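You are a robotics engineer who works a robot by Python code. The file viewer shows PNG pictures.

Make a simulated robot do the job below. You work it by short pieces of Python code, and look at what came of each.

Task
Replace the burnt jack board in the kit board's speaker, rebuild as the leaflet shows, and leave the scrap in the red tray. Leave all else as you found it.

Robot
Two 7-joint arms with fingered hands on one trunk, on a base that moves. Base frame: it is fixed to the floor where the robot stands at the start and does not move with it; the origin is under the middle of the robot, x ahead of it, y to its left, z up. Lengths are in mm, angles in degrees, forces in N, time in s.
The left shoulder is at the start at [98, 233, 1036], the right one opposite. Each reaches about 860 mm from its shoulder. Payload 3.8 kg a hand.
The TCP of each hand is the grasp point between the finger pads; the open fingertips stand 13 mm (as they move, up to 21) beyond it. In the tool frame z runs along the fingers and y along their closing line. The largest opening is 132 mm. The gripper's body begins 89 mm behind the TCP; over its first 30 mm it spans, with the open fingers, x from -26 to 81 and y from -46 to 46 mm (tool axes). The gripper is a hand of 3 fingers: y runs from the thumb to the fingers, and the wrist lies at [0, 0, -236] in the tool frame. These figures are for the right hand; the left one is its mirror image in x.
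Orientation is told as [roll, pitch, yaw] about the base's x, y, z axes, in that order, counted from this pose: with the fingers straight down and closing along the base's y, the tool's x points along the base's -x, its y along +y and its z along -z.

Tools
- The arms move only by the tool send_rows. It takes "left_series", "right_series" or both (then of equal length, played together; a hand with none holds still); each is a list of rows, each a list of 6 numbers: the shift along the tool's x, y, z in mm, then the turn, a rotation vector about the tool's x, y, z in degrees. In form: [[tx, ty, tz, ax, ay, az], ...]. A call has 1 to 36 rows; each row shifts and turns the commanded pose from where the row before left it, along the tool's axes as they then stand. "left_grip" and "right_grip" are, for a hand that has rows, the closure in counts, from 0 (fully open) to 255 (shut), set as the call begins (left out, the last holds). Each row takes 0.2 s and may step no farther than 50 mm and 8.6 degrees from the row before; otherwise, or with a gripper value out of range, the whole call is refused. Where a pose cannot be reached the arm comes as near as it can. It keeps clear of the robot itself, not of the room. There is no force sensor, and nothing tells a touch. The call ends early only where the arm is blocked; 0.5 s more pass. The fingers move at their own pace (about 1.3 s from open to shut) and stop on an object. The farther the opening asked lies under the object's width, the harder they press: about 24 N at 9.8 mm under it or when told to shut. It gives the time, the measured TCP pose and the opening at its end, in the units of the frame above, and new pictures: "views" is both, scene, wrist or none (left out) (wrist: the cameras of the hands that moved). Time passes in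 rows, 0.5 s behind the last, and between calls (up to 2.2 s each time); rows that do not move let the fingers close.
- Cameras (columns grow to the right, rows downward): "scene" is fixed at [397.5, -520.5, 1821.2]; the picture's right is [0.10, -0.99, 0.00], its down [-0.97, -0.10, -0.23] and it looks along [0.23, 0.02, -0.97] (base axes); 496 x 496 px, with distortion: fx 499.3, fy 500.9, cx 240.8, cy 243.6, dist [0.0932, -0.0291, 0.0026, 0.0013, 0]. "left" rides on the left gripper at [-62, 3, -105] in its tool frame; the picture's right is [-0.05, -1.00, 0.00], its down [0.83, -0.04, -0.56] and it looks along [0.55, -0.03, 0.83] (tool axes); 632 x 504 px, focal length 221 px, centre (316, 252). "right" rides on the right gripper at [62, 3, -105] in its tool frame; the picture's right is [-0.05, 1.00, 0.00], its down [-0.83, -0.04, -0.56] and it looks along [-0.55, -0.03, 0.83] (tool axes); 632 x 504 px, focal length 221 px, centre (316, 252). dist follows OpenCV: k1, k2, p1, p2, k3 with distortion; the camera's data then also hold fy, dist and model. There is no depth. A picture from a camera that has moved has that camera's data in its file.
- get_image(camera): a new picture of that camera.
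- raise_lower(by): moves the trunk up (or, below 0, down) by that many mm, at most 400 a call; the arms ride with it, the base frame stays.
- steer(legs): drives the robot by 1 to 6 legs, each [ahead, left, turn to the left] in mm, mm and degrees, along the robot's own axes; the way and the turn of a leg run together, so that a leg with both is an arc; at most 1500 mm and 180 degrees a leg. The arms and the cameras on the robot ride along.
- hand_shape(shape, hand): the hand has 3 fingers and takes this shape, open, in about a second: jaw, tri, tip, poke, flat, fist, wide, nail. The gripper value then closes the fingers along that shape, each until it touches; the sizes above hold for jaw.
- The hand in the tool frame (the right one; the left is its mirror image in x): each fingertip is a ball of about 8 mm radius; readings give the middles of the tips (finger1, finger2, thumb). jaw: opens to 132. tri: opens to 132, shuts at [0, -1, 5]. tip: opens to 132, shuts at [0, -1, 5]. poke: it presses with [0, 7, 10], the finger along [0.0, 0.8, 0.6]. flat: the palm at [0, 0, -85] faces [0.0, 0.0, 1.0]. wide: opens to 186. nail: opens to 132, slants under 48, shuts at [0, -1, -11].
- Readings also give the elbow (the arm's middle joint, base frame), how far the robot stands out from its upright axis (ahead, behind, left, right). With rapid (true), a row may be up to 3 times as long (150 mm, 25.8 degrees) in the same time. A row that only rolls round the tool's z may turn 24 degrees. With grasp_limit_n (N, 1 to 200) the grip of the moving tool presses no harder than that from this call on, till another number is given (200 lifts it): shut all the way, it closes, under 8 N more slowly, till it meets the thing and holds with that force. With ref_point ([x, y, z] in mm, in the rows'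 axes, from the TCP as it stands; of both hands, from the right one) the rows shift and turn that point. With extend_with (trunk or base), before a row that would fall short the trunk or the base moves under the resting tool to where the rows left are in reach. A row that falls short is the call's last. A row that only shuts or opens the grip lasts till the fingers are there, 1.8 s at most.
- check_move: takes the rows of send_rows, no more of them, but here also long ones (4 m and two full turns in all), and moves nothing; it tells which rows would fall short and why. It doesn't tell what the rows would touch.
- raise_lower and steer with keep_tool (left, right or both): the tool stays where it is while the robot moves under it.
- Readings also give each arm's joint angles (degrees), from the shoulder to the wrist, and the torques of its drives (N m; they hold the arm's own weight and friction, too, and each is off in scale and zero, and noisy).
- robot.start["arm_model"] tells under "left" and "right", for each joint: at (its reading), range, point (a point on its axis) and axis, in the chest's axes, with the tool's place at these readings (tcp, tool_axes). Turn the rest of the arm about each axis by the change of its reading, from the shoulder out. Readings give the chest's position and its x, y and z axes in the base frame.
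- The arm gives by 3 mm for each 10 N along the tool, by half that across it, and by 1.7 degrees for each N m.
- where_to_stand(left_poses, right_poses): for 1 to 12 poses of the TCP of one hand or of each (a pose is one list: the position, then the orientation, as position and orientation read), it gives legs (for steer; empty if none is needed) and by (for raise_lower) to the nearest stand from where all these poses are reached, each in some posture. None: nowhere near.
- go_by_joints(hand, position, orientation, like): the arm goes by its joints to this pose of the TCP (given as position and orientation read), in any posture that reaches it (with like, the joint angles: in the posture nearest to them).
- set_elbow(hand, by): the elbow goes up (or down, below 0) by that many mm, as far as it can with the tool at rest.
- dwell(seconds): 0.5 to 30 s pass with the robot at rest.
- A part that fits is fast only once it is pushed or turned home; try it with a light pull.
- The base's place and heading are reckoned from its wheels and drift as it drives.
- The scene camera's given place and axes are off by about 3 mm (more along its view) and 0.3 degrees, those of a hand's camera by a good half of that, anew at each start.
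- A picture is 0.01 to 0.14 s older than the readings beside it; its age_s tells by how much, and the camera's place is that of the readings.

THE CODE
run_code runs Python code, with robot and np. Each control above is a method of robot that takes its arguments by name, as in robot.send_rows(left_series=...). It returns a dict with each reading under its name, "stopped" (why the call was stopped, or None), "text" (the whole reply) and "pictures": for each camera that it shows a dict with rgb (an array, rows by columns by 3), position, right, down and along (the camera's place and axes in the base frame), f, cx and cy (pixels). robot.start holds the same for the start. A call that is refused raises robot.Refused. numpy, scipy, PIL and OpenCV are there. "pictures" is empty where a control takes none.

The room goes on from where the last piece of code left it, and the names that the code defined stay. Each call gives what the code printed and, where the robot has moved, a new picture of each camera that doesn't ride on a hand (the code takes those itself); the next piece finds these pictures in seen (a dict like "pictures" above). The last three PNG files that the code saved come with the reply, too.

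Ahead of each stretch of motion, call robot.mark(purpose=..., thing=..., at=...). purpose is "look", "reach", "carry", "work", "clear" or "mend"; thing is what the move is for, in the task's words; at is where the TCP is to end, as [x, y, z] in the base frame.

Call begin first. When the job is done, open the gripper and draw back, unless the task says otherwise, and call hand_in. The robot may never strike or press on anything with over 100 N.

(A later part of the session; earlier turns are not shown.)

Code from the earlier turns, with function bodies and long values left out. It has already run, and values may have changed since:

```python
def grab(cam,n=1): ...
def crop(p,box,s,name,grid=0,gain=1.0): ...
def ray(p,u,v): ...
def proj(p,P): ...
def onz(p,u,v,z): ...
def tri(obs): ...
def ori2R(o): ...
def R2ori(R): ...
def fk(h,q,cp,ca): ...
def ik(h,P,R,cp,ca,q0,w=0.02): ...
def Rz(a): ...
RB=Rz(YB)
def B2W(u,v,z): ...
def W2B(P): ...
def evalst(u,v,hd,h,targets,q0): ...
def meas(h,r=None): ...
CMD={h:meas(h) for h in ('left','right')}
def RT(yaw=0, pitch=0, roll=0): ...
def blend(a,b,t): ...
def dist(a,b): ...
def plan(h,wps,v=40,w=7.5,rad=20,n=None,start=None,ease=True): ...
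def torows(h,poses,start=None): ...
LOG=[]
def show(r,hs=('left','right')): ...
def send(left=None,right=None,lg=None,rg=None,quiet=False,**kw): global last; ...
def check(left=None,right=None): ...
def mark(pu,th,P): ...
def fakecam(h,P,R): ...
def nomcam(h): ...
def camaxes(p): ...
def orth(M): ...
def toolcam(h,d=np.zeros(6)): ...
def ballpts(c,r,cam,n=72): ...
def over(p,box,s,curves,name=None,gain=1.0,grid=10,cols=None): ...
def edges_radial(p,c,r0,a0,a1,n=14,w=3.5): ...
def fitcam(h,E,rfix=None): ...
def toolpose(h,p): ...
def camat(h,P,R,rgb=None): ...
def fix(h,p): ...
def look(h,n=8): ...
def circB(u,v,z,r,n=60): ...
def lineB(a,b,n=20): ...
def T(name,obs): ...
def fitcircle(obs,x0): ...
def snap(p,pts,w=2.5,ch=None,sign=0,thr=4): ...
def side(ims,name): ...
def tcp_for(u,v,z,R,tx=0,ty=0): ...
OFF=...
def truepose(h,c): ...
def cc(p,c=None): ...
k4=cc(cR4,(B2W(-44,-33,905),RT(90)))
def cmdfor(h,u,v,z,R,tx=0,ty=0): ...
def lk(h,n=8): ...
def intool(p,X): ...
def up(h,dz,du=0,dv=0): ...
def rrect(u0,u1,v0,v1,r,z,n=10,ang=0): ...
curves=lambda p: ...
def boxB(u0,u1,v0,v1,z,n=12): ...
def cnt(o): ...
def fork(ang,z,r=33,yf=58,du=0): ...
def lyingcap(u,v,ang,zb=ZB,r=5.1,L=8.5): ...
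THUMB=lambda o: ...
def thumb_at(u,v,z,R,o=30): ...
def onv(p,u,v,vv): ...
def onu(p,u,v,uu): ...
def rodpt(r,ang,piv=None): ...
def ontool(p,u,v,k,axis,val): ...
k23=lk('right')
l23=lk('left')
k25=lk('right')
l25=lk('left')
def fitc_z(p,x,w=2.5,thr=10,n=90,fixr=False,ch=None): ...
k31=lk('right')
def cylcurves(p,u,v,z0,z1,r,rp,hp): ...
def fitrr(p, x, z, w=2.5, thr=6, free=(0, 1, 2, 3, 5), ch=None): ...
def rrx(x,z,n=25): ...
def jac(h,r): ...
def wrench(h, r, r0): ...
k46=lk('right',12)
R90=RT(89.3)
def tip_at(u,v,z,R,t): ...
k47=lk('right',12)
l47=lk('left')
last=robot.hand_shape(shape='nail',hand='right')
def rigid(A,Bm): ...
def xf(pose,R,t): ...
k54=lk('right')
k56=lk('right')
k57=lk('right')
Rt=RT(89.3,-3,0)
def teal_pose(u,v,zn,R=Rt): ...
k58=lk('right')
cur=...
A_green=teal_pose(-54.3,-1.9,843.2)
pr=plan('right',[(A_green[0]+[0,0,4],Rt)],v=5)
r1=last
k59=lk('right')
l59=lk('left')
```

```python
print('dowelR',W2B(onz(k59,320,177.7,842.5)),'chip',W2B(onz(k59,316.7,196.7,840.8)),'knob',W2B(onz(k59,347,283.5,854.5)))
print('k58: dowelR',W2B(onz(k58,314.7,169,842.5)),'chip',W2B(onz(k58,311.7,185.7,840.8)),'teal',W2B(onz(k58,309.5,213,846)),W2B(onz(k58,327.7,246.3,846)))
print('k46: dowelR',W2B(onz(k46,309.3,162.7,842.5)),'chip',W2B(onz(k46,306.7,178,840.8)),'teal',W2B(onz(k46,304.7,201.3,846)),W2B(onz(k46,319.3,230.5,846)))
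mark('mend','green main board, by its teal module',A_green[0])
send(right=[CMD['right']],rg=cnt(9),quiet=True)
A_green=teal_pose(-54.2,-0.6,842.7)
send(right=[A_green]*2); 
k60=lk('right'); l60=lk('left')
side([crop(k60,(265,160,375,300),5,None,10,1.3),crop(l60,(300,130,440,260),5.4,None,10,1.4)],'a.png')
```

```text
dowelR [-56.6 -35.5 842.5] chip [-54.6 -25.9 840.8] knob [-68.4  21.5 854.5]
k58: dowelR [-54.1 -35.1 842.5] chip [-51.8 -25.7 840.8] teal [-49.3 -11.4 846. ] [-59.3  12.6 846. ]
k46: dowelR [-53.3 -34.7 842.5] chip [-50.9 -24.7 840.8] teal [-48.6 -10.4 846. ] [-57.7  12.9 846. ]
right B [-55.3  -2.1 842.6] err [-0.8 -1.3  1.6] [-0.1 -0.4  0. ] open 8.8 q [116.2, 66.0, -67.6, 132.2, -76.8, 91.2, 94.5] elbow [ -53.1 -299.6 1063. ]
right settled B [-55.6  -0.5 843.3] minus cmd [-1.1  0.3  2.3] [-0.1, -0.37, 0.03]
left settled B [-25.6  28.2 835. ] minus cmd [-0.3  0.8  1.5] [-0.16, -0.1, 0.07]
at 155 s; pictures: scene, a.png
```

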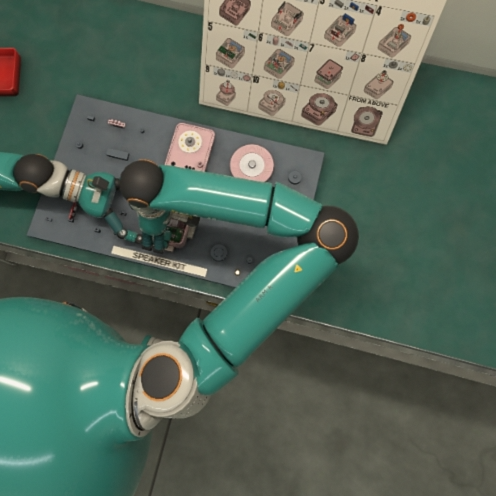

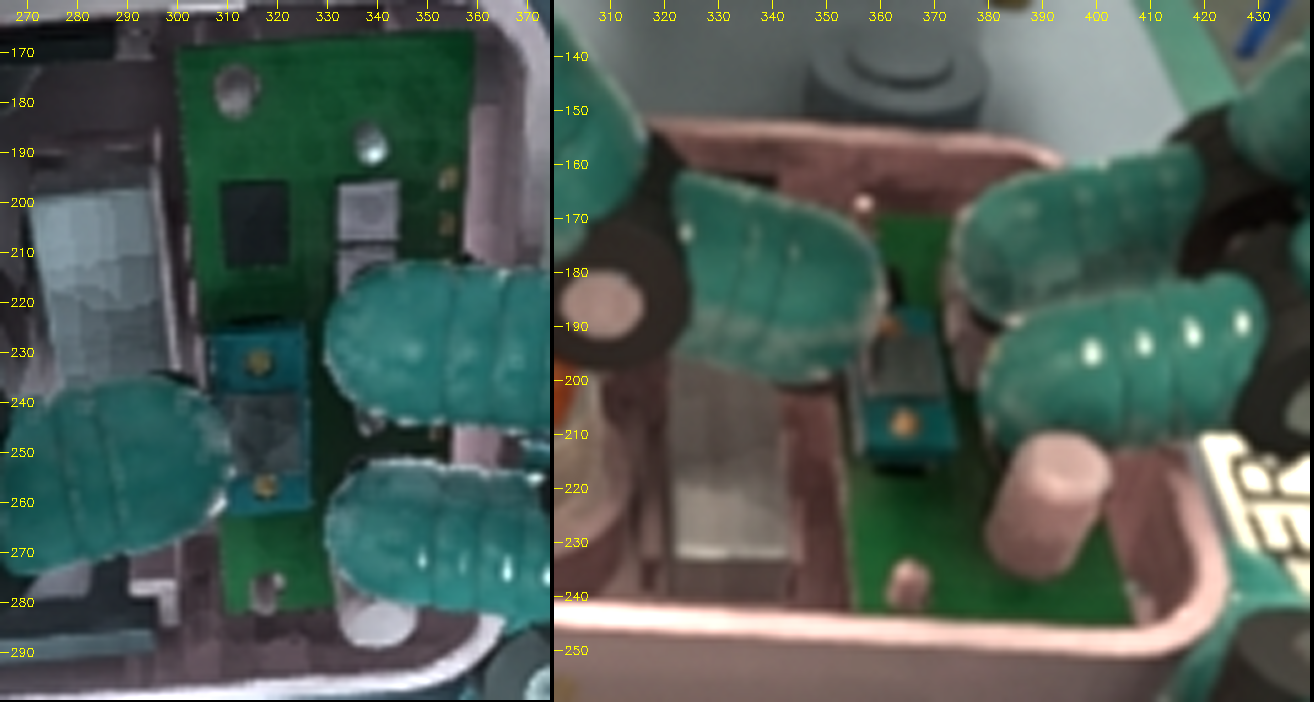

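```python
send(right=[CMD['right']],rg=255,grasp_limit_n=5); print(last['right_fingertips'])
k61=lk('right'); l61=lk('left')
side([crop(k61,(265,160,375,300),5,None,10,1.3),crop(l61,(300,130,440,260),5.4,None,10,1.4)],'a.png')
```

```text
right B [-54.5   0.3 842.3] err [-0.   1.1  1.3] [-0.1 -0.4  0. ] open 3.1 q [116.2, 66.0, -67.6, 132.0, -76.9, 91.2, 94.4] elbow [ -53.1 -299.6 1063. ]
[[11.7, 9.7, -9.4], [-12.7, 10.4, -10.1], [-0.1, -11.4, -12.5]]
right settled B [-55.4  -0.3 842.6] minus cmd [-0.9  0.5  1.6] [-0.02, -0.43, 0.16]
left settled B [-25.6  28.3 835. ] minus cmd [-0.3  0.8  1.4] [-0.18, -0.1, 0.03]
at 156 s; pictures: scene, a.png
```

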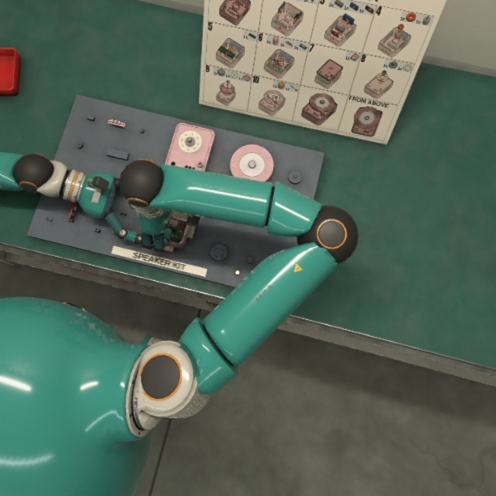

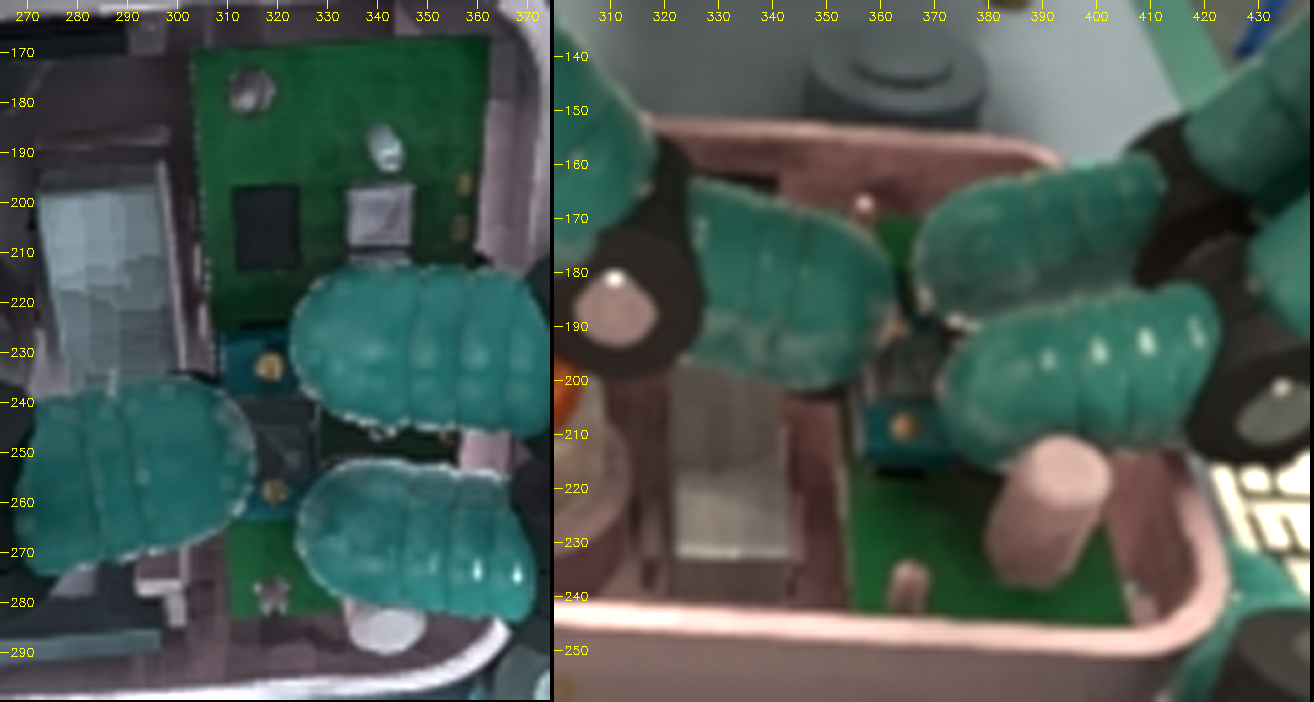

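```python
A_green=CMD['right']
mark('work','green main board',up('right',11)[0])
send(right=plan('right',[up('right',11)],v=1.4,ease=False)); print(last['right_fingertips'])
k62=lk('right'); l62=lk('left')
side([crop(k62,(265,160,375,300),5,None,10,1.3),crop(l62,(300,130,440,260),5.4,None,10,1.4)],'a.png')
```

```text
right B [-53.7  -0.3 851.2] err [ 0.8  0.5 -0.8] [-0.2 -0.1  0. ] open 3.9 q [117.1, 65.9, -66.8, 131.3, -75.2, 92.0, 94.1] elbow [ -52.1 -296.6 1069.6]
[[11.5, 9.1, -10.8], [-11.6, 8.3, -10.6], [-0.1, -12.6, -12.8]]
right settled B [-53.8  -0.1 851.7] minus cmd [ 0.7  0.7 -0.3] [-0.11, -0.15, 0.12]
left settled B [-26.   28.1 835. ] minus cmd [-0.7  0.7  1.4] [-0.19, -0.09, -0.04]
at 158 s; pictures: scene, a.png
```

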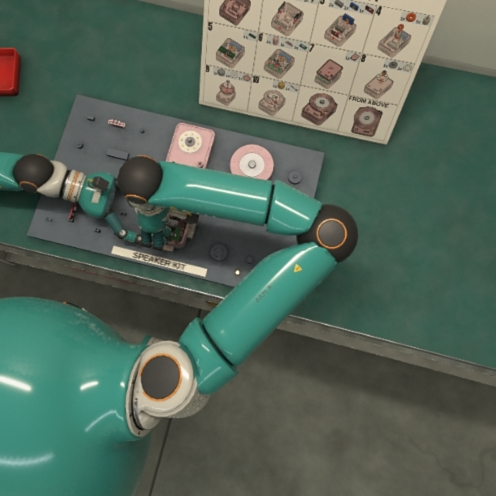

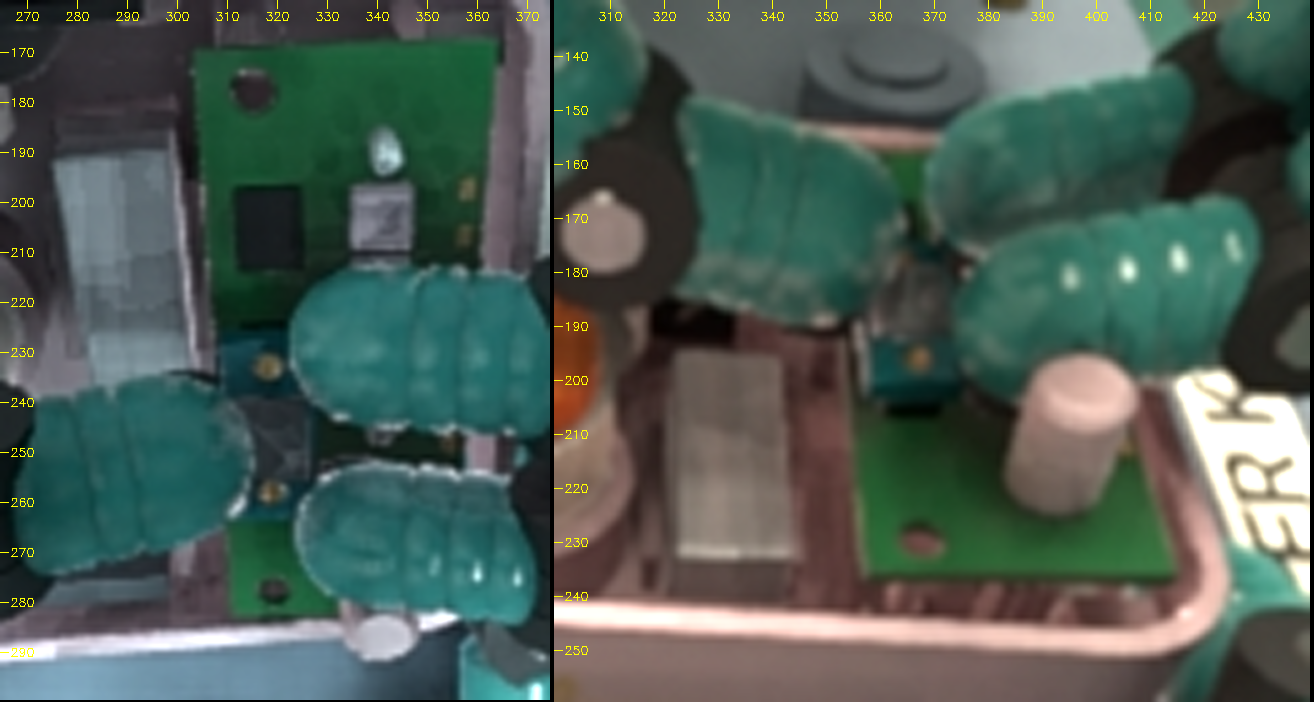

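```python
B_green=cmdfor('right',90.5,148.5,824.0,Rt)
mark('carry','green main board',B_green[0])
pr=plan('right',[up('right',14,1.5),up('right',65,10),(B2W(85,70,908),Rt),(B_green[0]+[0,0,60],Rt),(B_green[0]+[0,0,4],Rt)],v=20,rad=25); check(right=pr)
send(right=pr); r1=last
k63=lk('right'); l63=lk('left',16)
crop(k63,(255,130,395,300),4,'a.png',10,1.3); crop(l63,(340,145,435,260),11,'b.png',5,1.5)
```

```text
19 every row is in reach
right fingertips at the last pose, as now bent (base frame): [[789.0, -218.0, 839.0], [793.0, -195.0, 839.0], [812.0, -210.0, 839.0]]
right B [ 90.1 149.1 828. ] err [-0.6  0.8 -0.4] [-0.1  0.   0. ] open 3.9 q [121.3, 34.4, -74.1, 82.9, -83.8, 92.8, 76.5] elbow [  -1.2 -130.6 1052.5]
right settled B [ 90.6 150.4 829.1] minus cmd [-0.1  2.1  0.7] [-0.1, -0.05, 0.01]
left settled B [-26.1  28.2 835. ] minus cmd [-0.8  0.8  1.4] [-0.19, -0.09, -0.03]
at 162 s; pictures: scene, a.png, b.png
```

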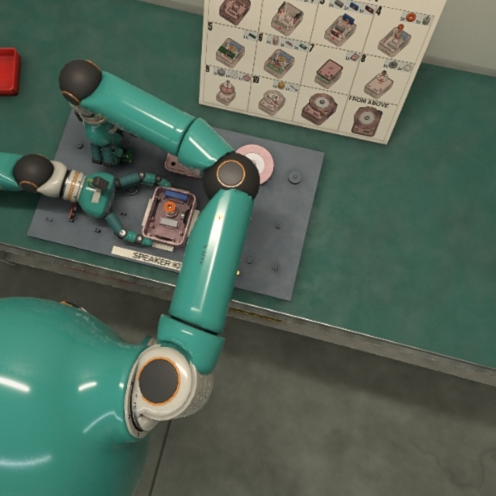

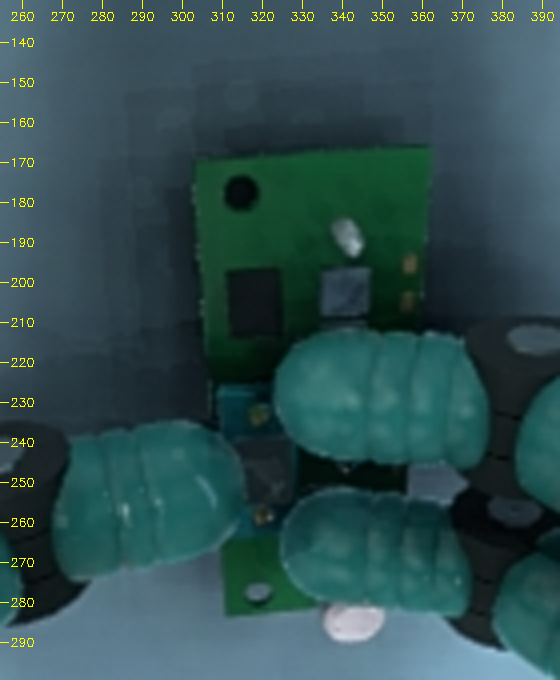

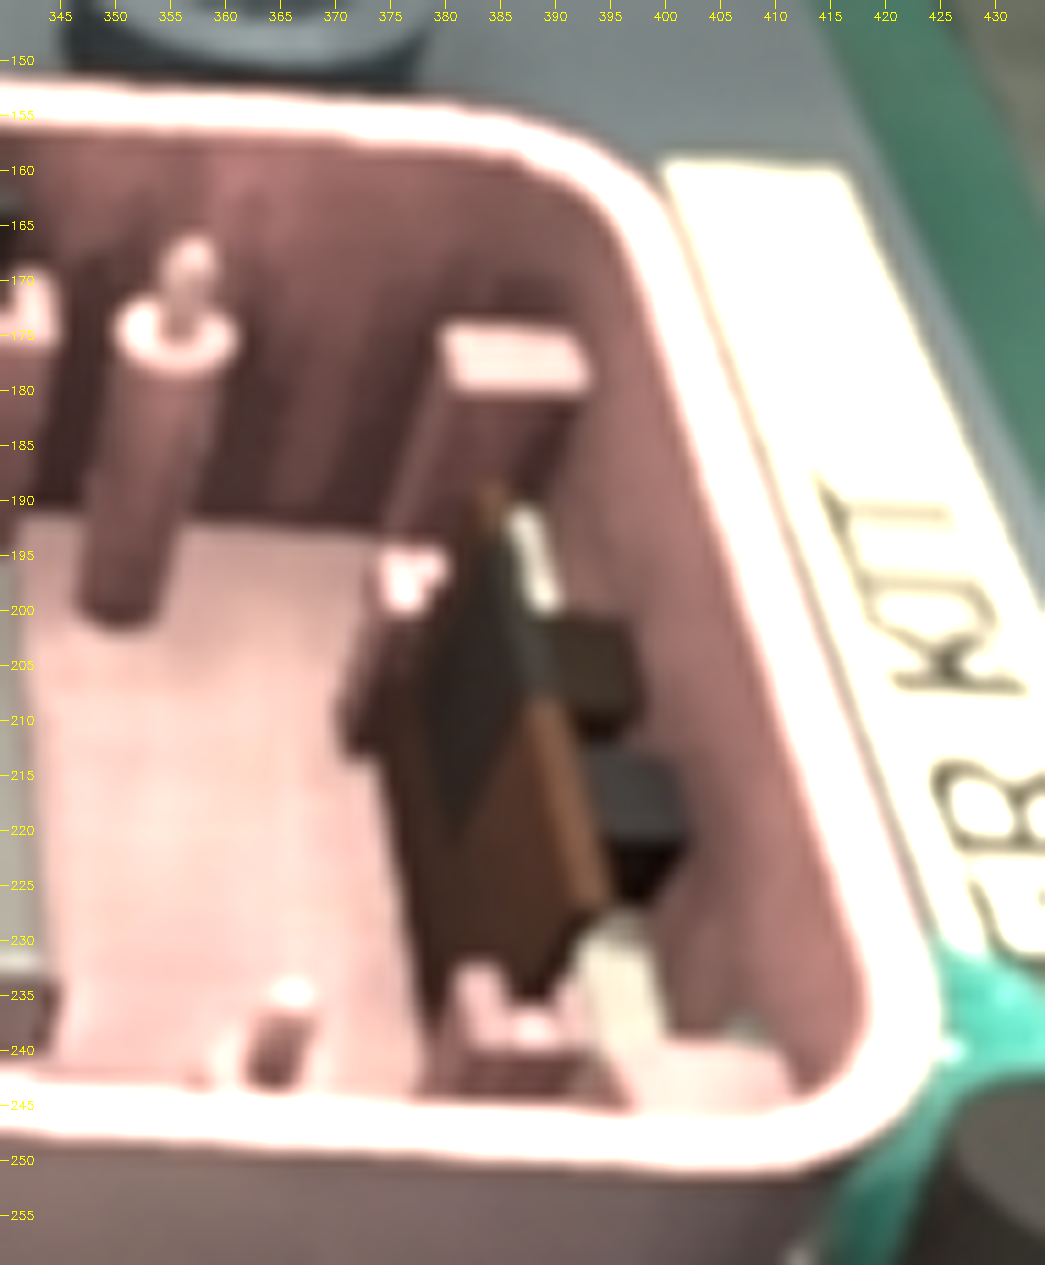

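```python
send(right=plan('right',[up('right',-4.6)],v=1.2,ease=False)); print(wrench('right',last,r1),last['right_fingertips'])
k64=lk('right')
side([crop(k63,(295,155,375,300),4.5,None,10,1.3),crop(k64,(295,155,375,300),4.5,None,10,1.3)],'a.png')
```

```text
right B [ 90.8 148.3 824.7] err [ 0.1 -0.   0.9] [ 0.  -0.1  0. ] open 3.9 q [120.9, 34.5, -74.3, 83.1, -84.1, 92.5, 76.6] elbow [   0.8 -130.9 1052.6]
[   1.3    1.3   -0.  -351.8  431.2   63.6] [[12.0, 10.1, -10.1], [-12.4, 9.9, -10.1], [-0.2, -10.9, -12.5]]
right settled B [ 91.3 149.3 825.4] minus cmd [0.6 1.  1.6] [-0.18, -0.07, 0.1]
at 163 s; pictures: scene, a.png
```

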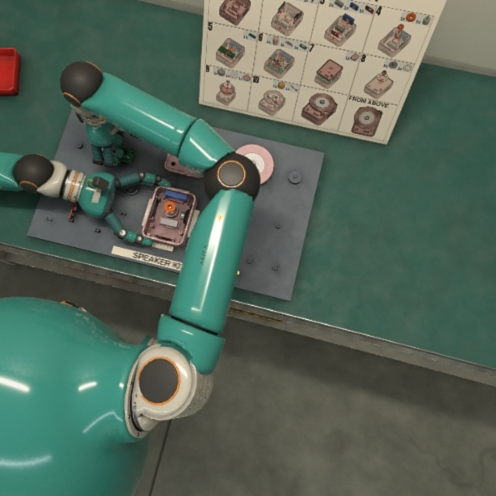

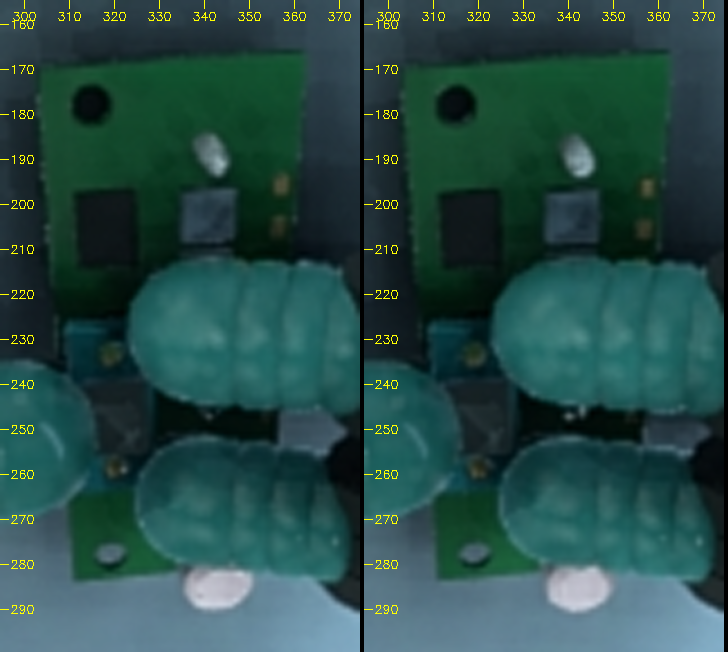

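```python
import inspect
print(W2B(CMD['right'][0]))
print(last['text'])
k70=lk('right',3)
crop(k70,(156,100,476,400),3,'a.png')
```

```text
[ 90.7 148.3 823.8]
time_s: 163.4
left_position: [665.8, -310.8, 835.5]
left_orientation: [0.1, -70.2, -98.3]
left_opening: 103.4
left_shape: jaw
left_fingertips: [[-12.6, 60.4, 4.0], [13.1, 59.8, 4.8], [0.1, -61.4, 4.4]]
left_joint angles: [78.9, 56.4, -57.6, 125.4, -93.4, 26.3, -109.5]
left_joint torques: [10.76, 4.74, 4.73, 1.39, 0.11, 0.02, 0.03]
left_elbow: [669.3, 207.4, 899.5]
right_position: [798.9, -208.1, 824.7]
right_orientation: [2.9, 0.0, 81.2]
right_opening: 3.9
right_shape: nail
right_fingertips: [[12.0, 10.1, -10.1], [-12.4, 9.9, -10.1], [-0.2, -10.9, -12.5]]
right_joint angles: [120.9, 34.5, -74.3, 83.1, -84.1, 92.5, 76.6]
right_joint torques: [16.54, 3.61, 6.02, 0.06, 0.13, 0.04, -0.03]
right_elbow: [670.2, -471.7, 1052.6]
right joints allow a turn about the tool's z of: [90.0, -240.0]
trunk travel left (down, up): [-325.0, 157.0]
robot x, y, heading: [285.3, -171.0, -7.7]
stands out: [583.0, 284.0, 492.0, 317.0]
chest position: [336.3, -177.5, 1025.1]
chest axes: [[0.8503, -0.1121, -0.5142], [0.1306, 0.9914, -0.0001], [0.5098, -0.067, 0.8577]]
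right settled B [ 91.3 149.3 825.4] minus cmd [0.6 1.  1.6] [-0.18, -0.07, 0.1]
at 163 s; pictures: a.png
```

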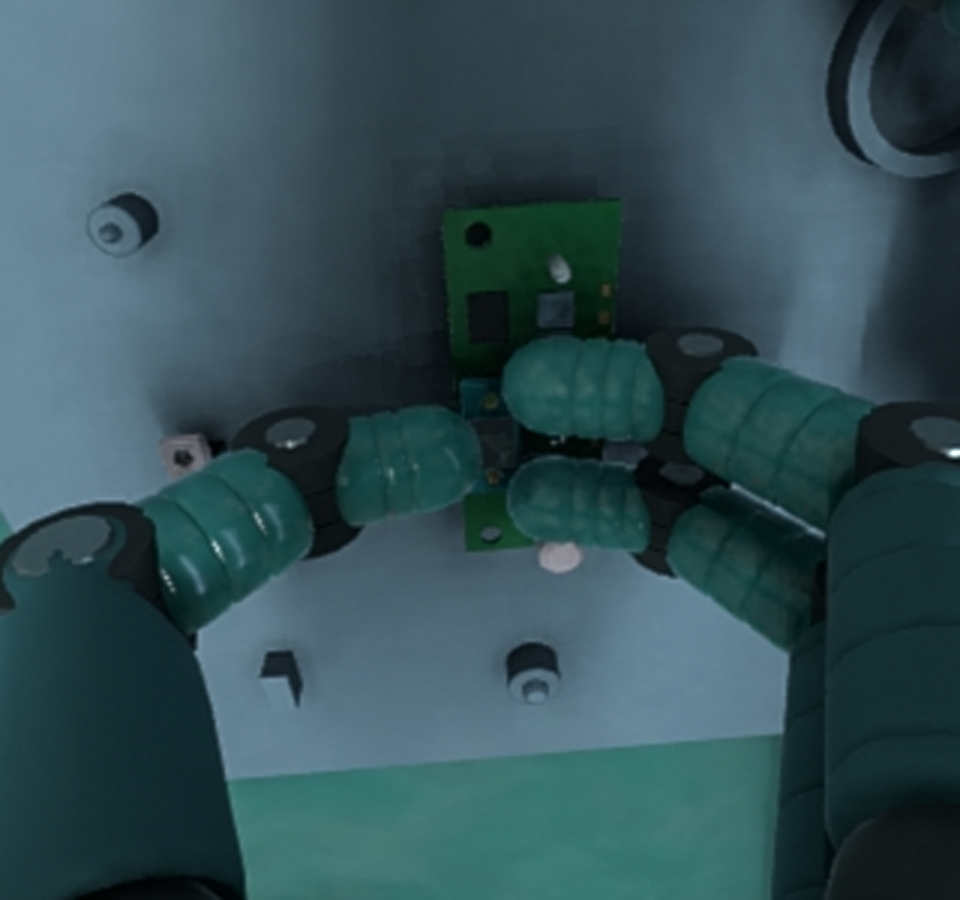

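```python
B_green=CMD['right']; k70=k70
mark('clear','green board',up('right',35)[0])
send(right=[CMD['right']]*2,rg=cnt(9),quiet=True)
k71=lk('right',3)
send(right=plan('right',[up('right',5,0,-0.7),up('right',16,0,-1.0),up('right',35,0,-1)],v=12,rad=3))
k72=lk('right',3)
side([crop(k71,(216,140,436,340),3,None),crop(k72,(216,140,436,340),3,None)],'a.png')
```

```text
right settled B [ 91.1 149.4 825.2] minus cmd [0.4 1.1 1.4] [-0.17, -0.04, 0.11]
right B [ 89.7 148.7 859. ] err [-1.   1.4  0.2] [-0.1 -0.1 -0.1] open 7.3 q [123.8, 35.0, -72.5, 82.2, -81.7, 95.5, 76.3] elbow [  -0.6 -130.2 1067.3]
right settled B [ 91.  147.5 861.1] minus cmd [0.3 0.2 2.3] [-0.07, -0.17, 0.03]
at 166 s; pictures: scene, a.png
```

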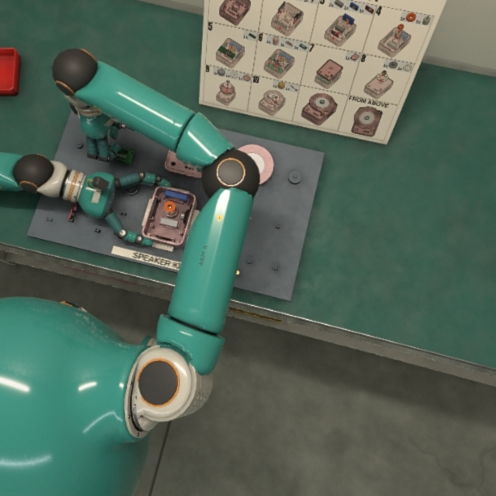

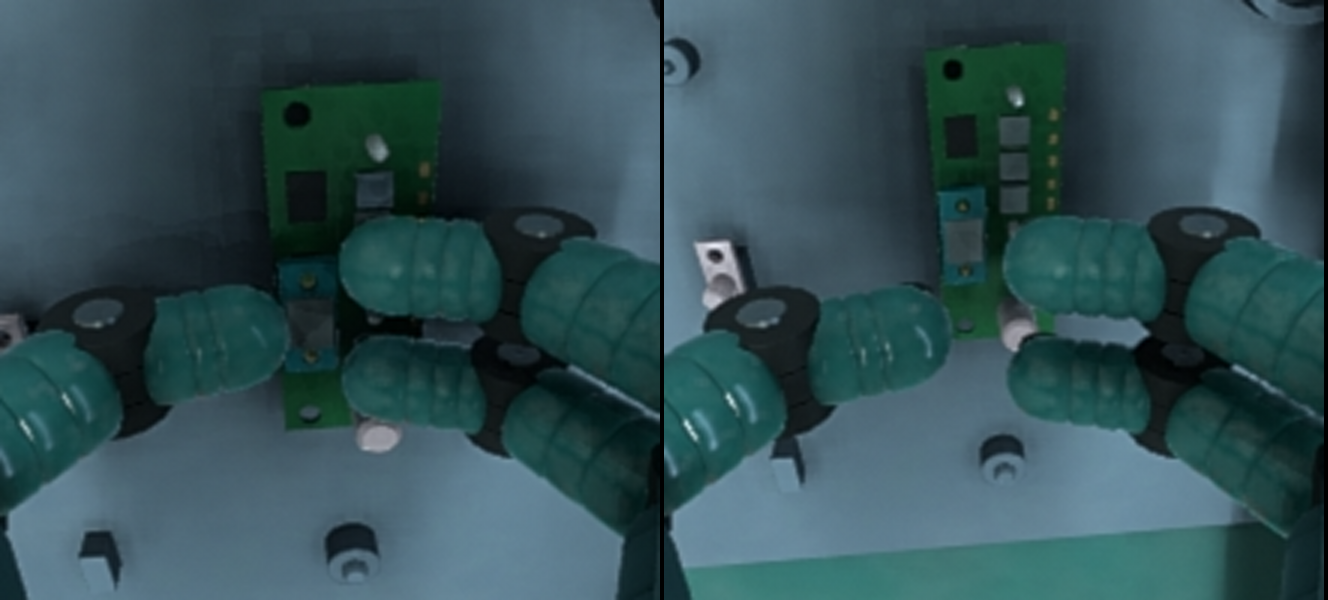

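```python
l72=lk('left',8)
crop(l72,(330,150,440,270),9,'a.png',grid=10,gain=1.3)
ss=[robot.get_image(camera='scene')['pictures']['scene'] for _ in range(8)]
sc=dict(ss[0]); sc['rgb']=np.mean([s['rgb'] for s in ss],0).astype(np.uint8)
side([crop(sc,(135,175,210,255),9,None,gain=1.3),crop(sc,(200,0,330,80),9,None)],'b.png')
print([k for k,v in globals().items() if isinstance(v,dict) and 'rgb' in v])
```

```text
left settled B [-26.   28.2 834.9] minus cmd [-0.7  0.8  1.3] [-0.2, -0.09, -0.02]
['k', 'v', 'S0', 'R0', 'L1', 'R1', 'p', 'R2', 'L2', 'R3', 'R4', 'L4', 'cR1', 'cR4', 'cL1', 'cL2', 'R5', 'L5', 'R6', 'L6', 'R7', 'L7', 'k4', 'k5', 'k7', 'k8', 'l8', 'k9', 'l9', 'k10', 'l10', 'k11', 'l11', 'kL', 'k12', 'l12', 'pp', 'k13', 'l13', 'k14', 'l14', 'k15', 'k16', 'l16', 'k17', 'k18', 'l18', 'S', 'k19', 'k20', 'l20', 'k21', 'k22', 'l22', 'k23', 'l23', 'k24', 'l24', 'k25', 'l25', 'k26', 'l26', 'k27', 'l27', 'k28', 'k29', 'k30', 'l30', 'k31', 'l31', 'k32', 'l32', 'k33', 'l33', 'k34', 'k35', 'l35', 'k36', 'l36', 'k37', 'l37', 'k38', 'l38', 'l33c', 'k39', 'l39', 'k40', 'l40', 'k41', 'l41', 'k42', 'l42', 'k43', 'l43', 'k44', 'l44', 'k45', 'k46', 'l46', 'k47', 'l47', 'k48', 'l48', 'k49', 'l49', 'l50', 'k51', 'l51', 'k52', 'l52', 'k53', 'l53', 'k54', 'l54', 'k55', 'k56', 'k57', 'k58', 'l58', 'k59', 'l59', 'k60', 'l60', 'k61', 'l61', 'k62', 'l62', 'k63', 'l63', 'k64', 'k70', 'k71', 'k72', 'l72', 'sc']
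at 166 s; pictures: a.png, b.png
```

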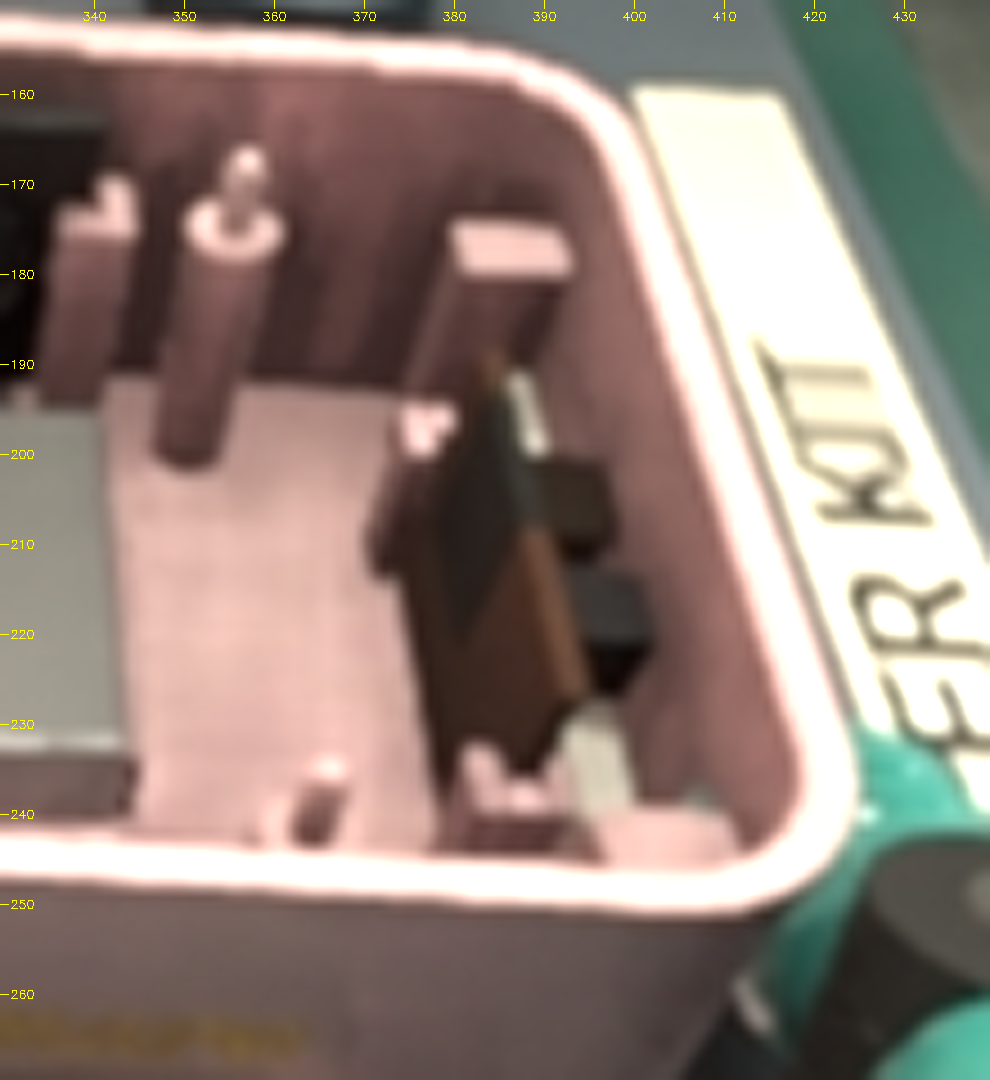

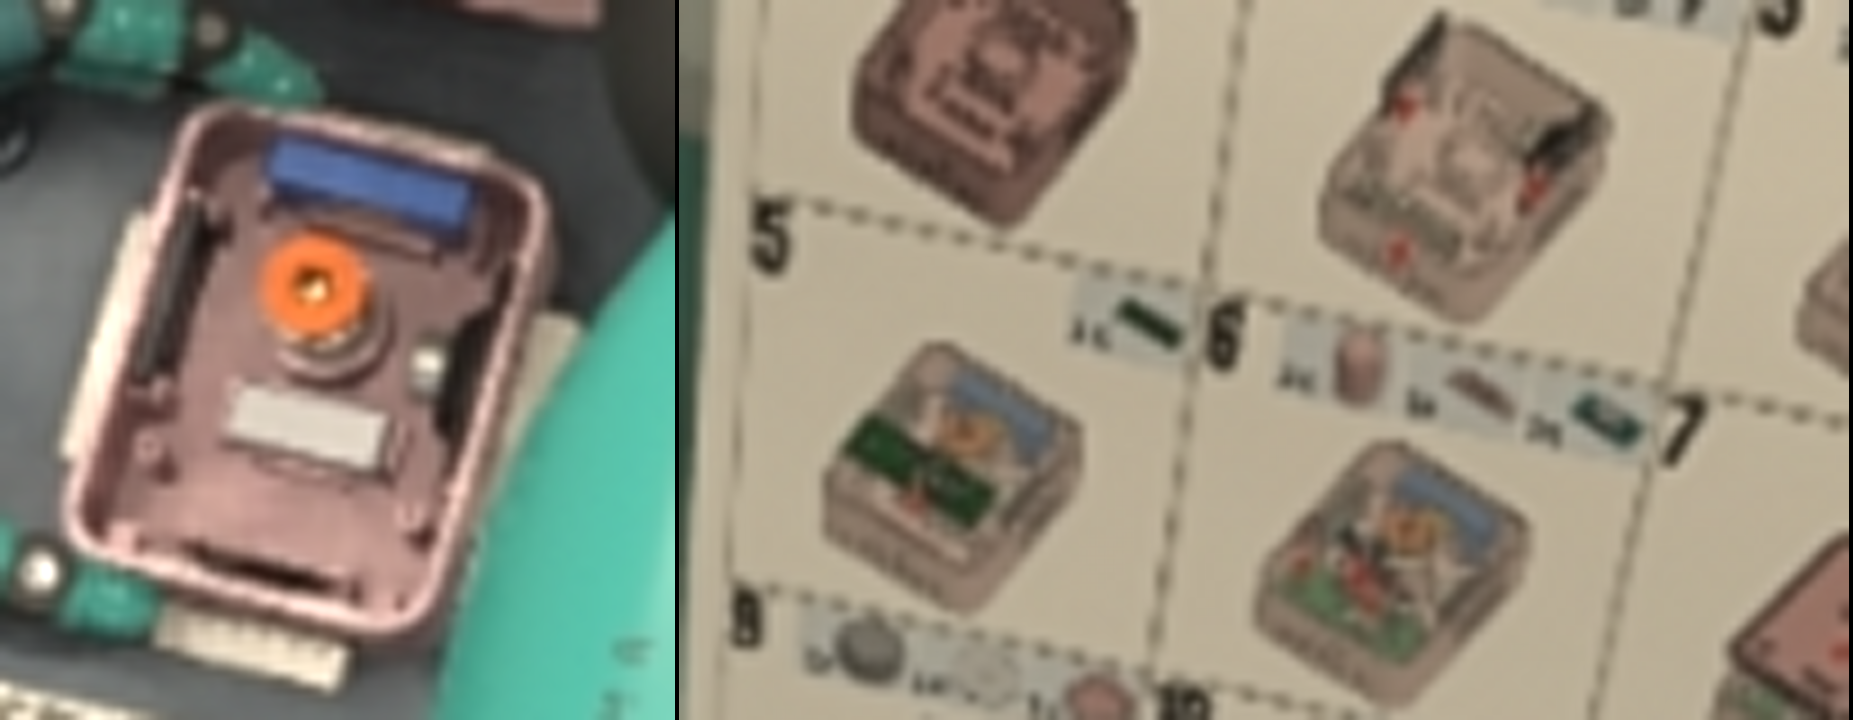

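```python
for r,c in LOG[-12:]:
    print(r['time_s'],W2B(c['right'][0]), W2B(c['left'][0]))
print('left cam',W2B(l72['position']))
for k_ in ['k63','k64']: print(k_,W2B(globals()[k_]['position']))
side([crop(k63,(116,60,516,420),2,None,gain=1.4),crop(k64,(116,60,516,420),2,None,gain=1.4)],'a.png')
crop(l72,(0,0,632,504),2,'b.png')
```

```text
150.1 [-53.7  -1.7 859.5] [-25.3  27.4 833.5]
151.6 [-54.6  -2.1 845.5] [-25.3  27.4 833.5]
152.3 [-54.6  -2.1 841.5] [-25.3  27.4 833.5]
153.6 [-54.6  -2.1 841.5] [-25.3  27.4 833.5]
154.9 [-54.6  -2.1 841.5] [-25.3  27.4 833.5]
155.4 [-54.5  -0.8 841. ] [-25.3  27.4 833.5]
156.3 [-54.5  -0.8 841. ] [-25.3  27.4 833.5]
158.2 [-54.5  -0.8 852. ] [-25.3  27.4 833.5]
162.4 [ 90.7 148.3 828.4] [-25.3  27.4 833.5]
163.4 [ 90.7 148.3 823.8] [-25.3  27.4 833.5]
164.4 [ 90.7 148.3 823.8] [-25.3  27.4 833.5]
165.7 [ 90.7 147.3 858.8] [-25.3  27.4 833.5]
left cam [-24.1 103.  930.3]
k63 [ 94.5  86.1 935.3]
k64 [ 94.5  86.1 930.7]
at 166 s; pictures: a.png, b.png
```

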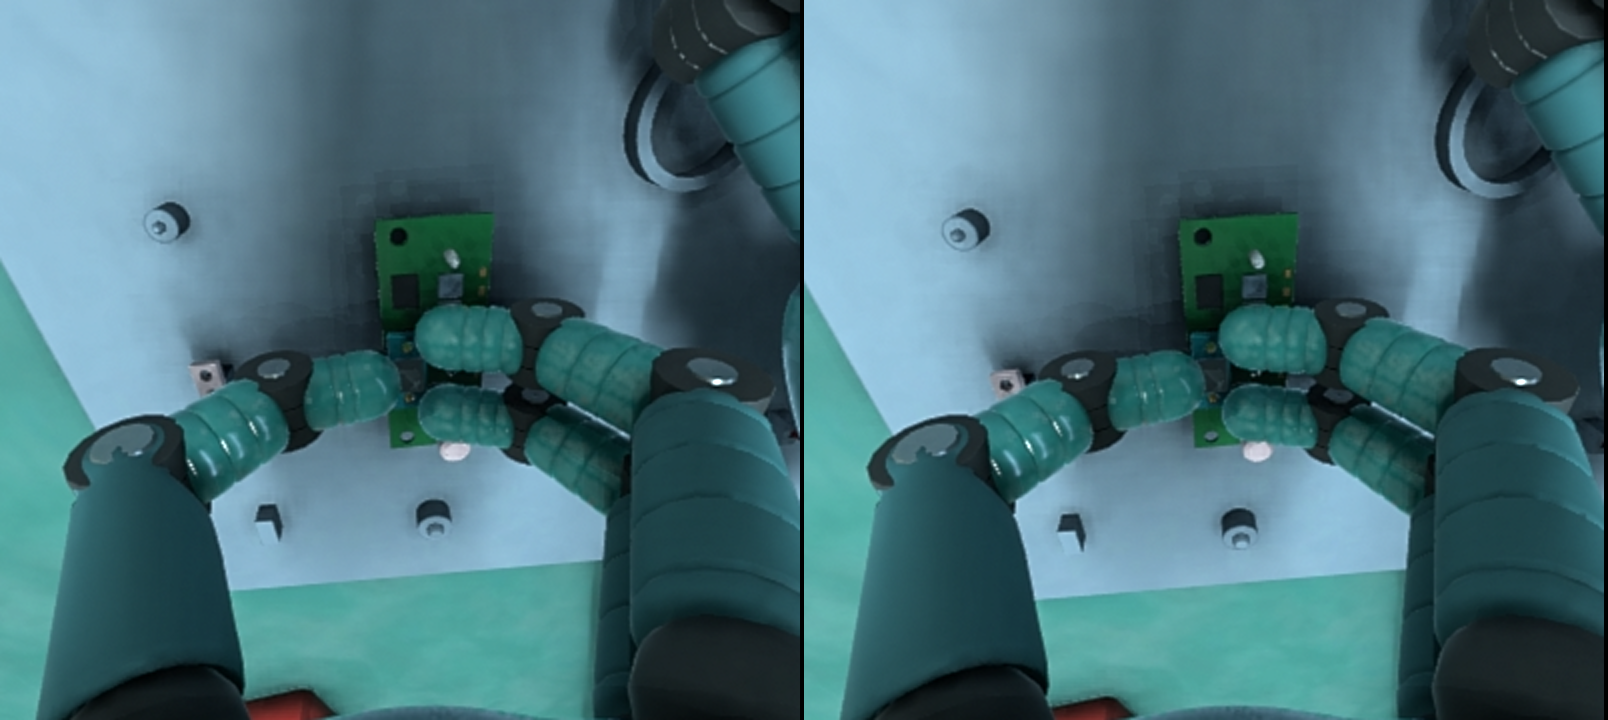

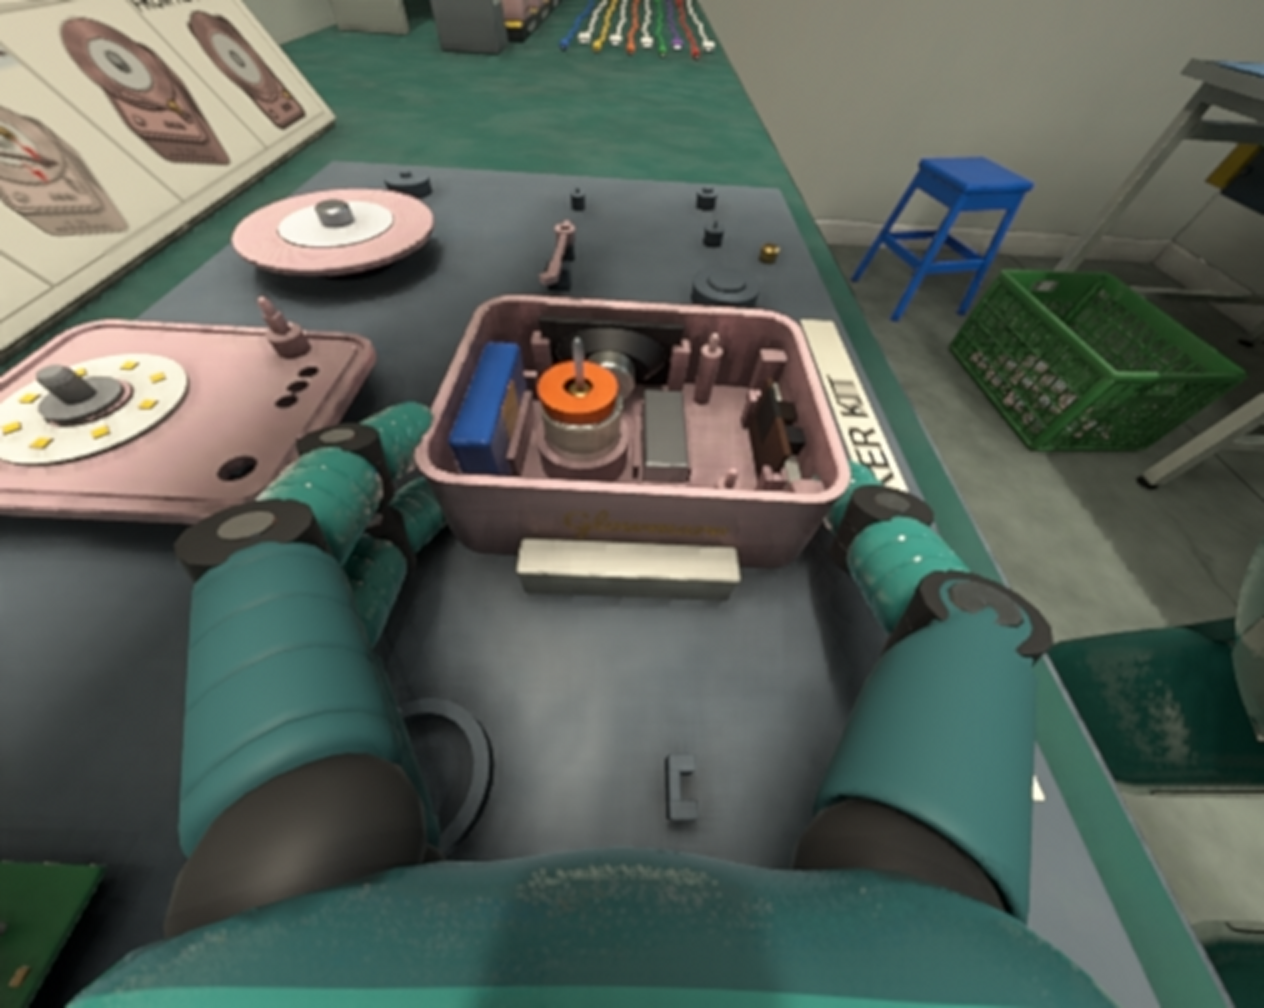

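```python
tgt=cmdfor('right',-68,14,872,R90)
pl=plan('right',[(B2W(88,110,895),R90),(B2W(55,10,905),R90),(B2W(-55,14,895),R90),tgt],v=42,rad=40)
mark('reach','burnt jack board',tgt[0])
send(right=pl,rg=cnt(45))
k73=lk('right',10); l73=lk('left',6)
crop(k73,(270,120,380,230),9,'a.png',grid=10,gain=1.5)
crop(k73,(116,60,516,420),3,'b.png',gain=1.3)
```

```text
right B [-67.   13.3 872.8] err [ 0.8 -0.5  0.4] [ 0.2 -0.2  0. ] open 43.4 q [119.5, 63.6, -65.8, 134.3, -75.3, 92.3, 100.0] elbow [ -48.4 -283.3 1089. ]
right settled B [-68.1  13.2 872.3] minus cmd [-0.3 -0.6 -0.1] [0.2, -0.2, 0.06]
left settled B [-26.   28.2 834.9] minus cmd [-0.7  0.8  1.3] [-0.2, -0.1, -0.04]
at 168 s; pictures: scene, a.png, b.png
```

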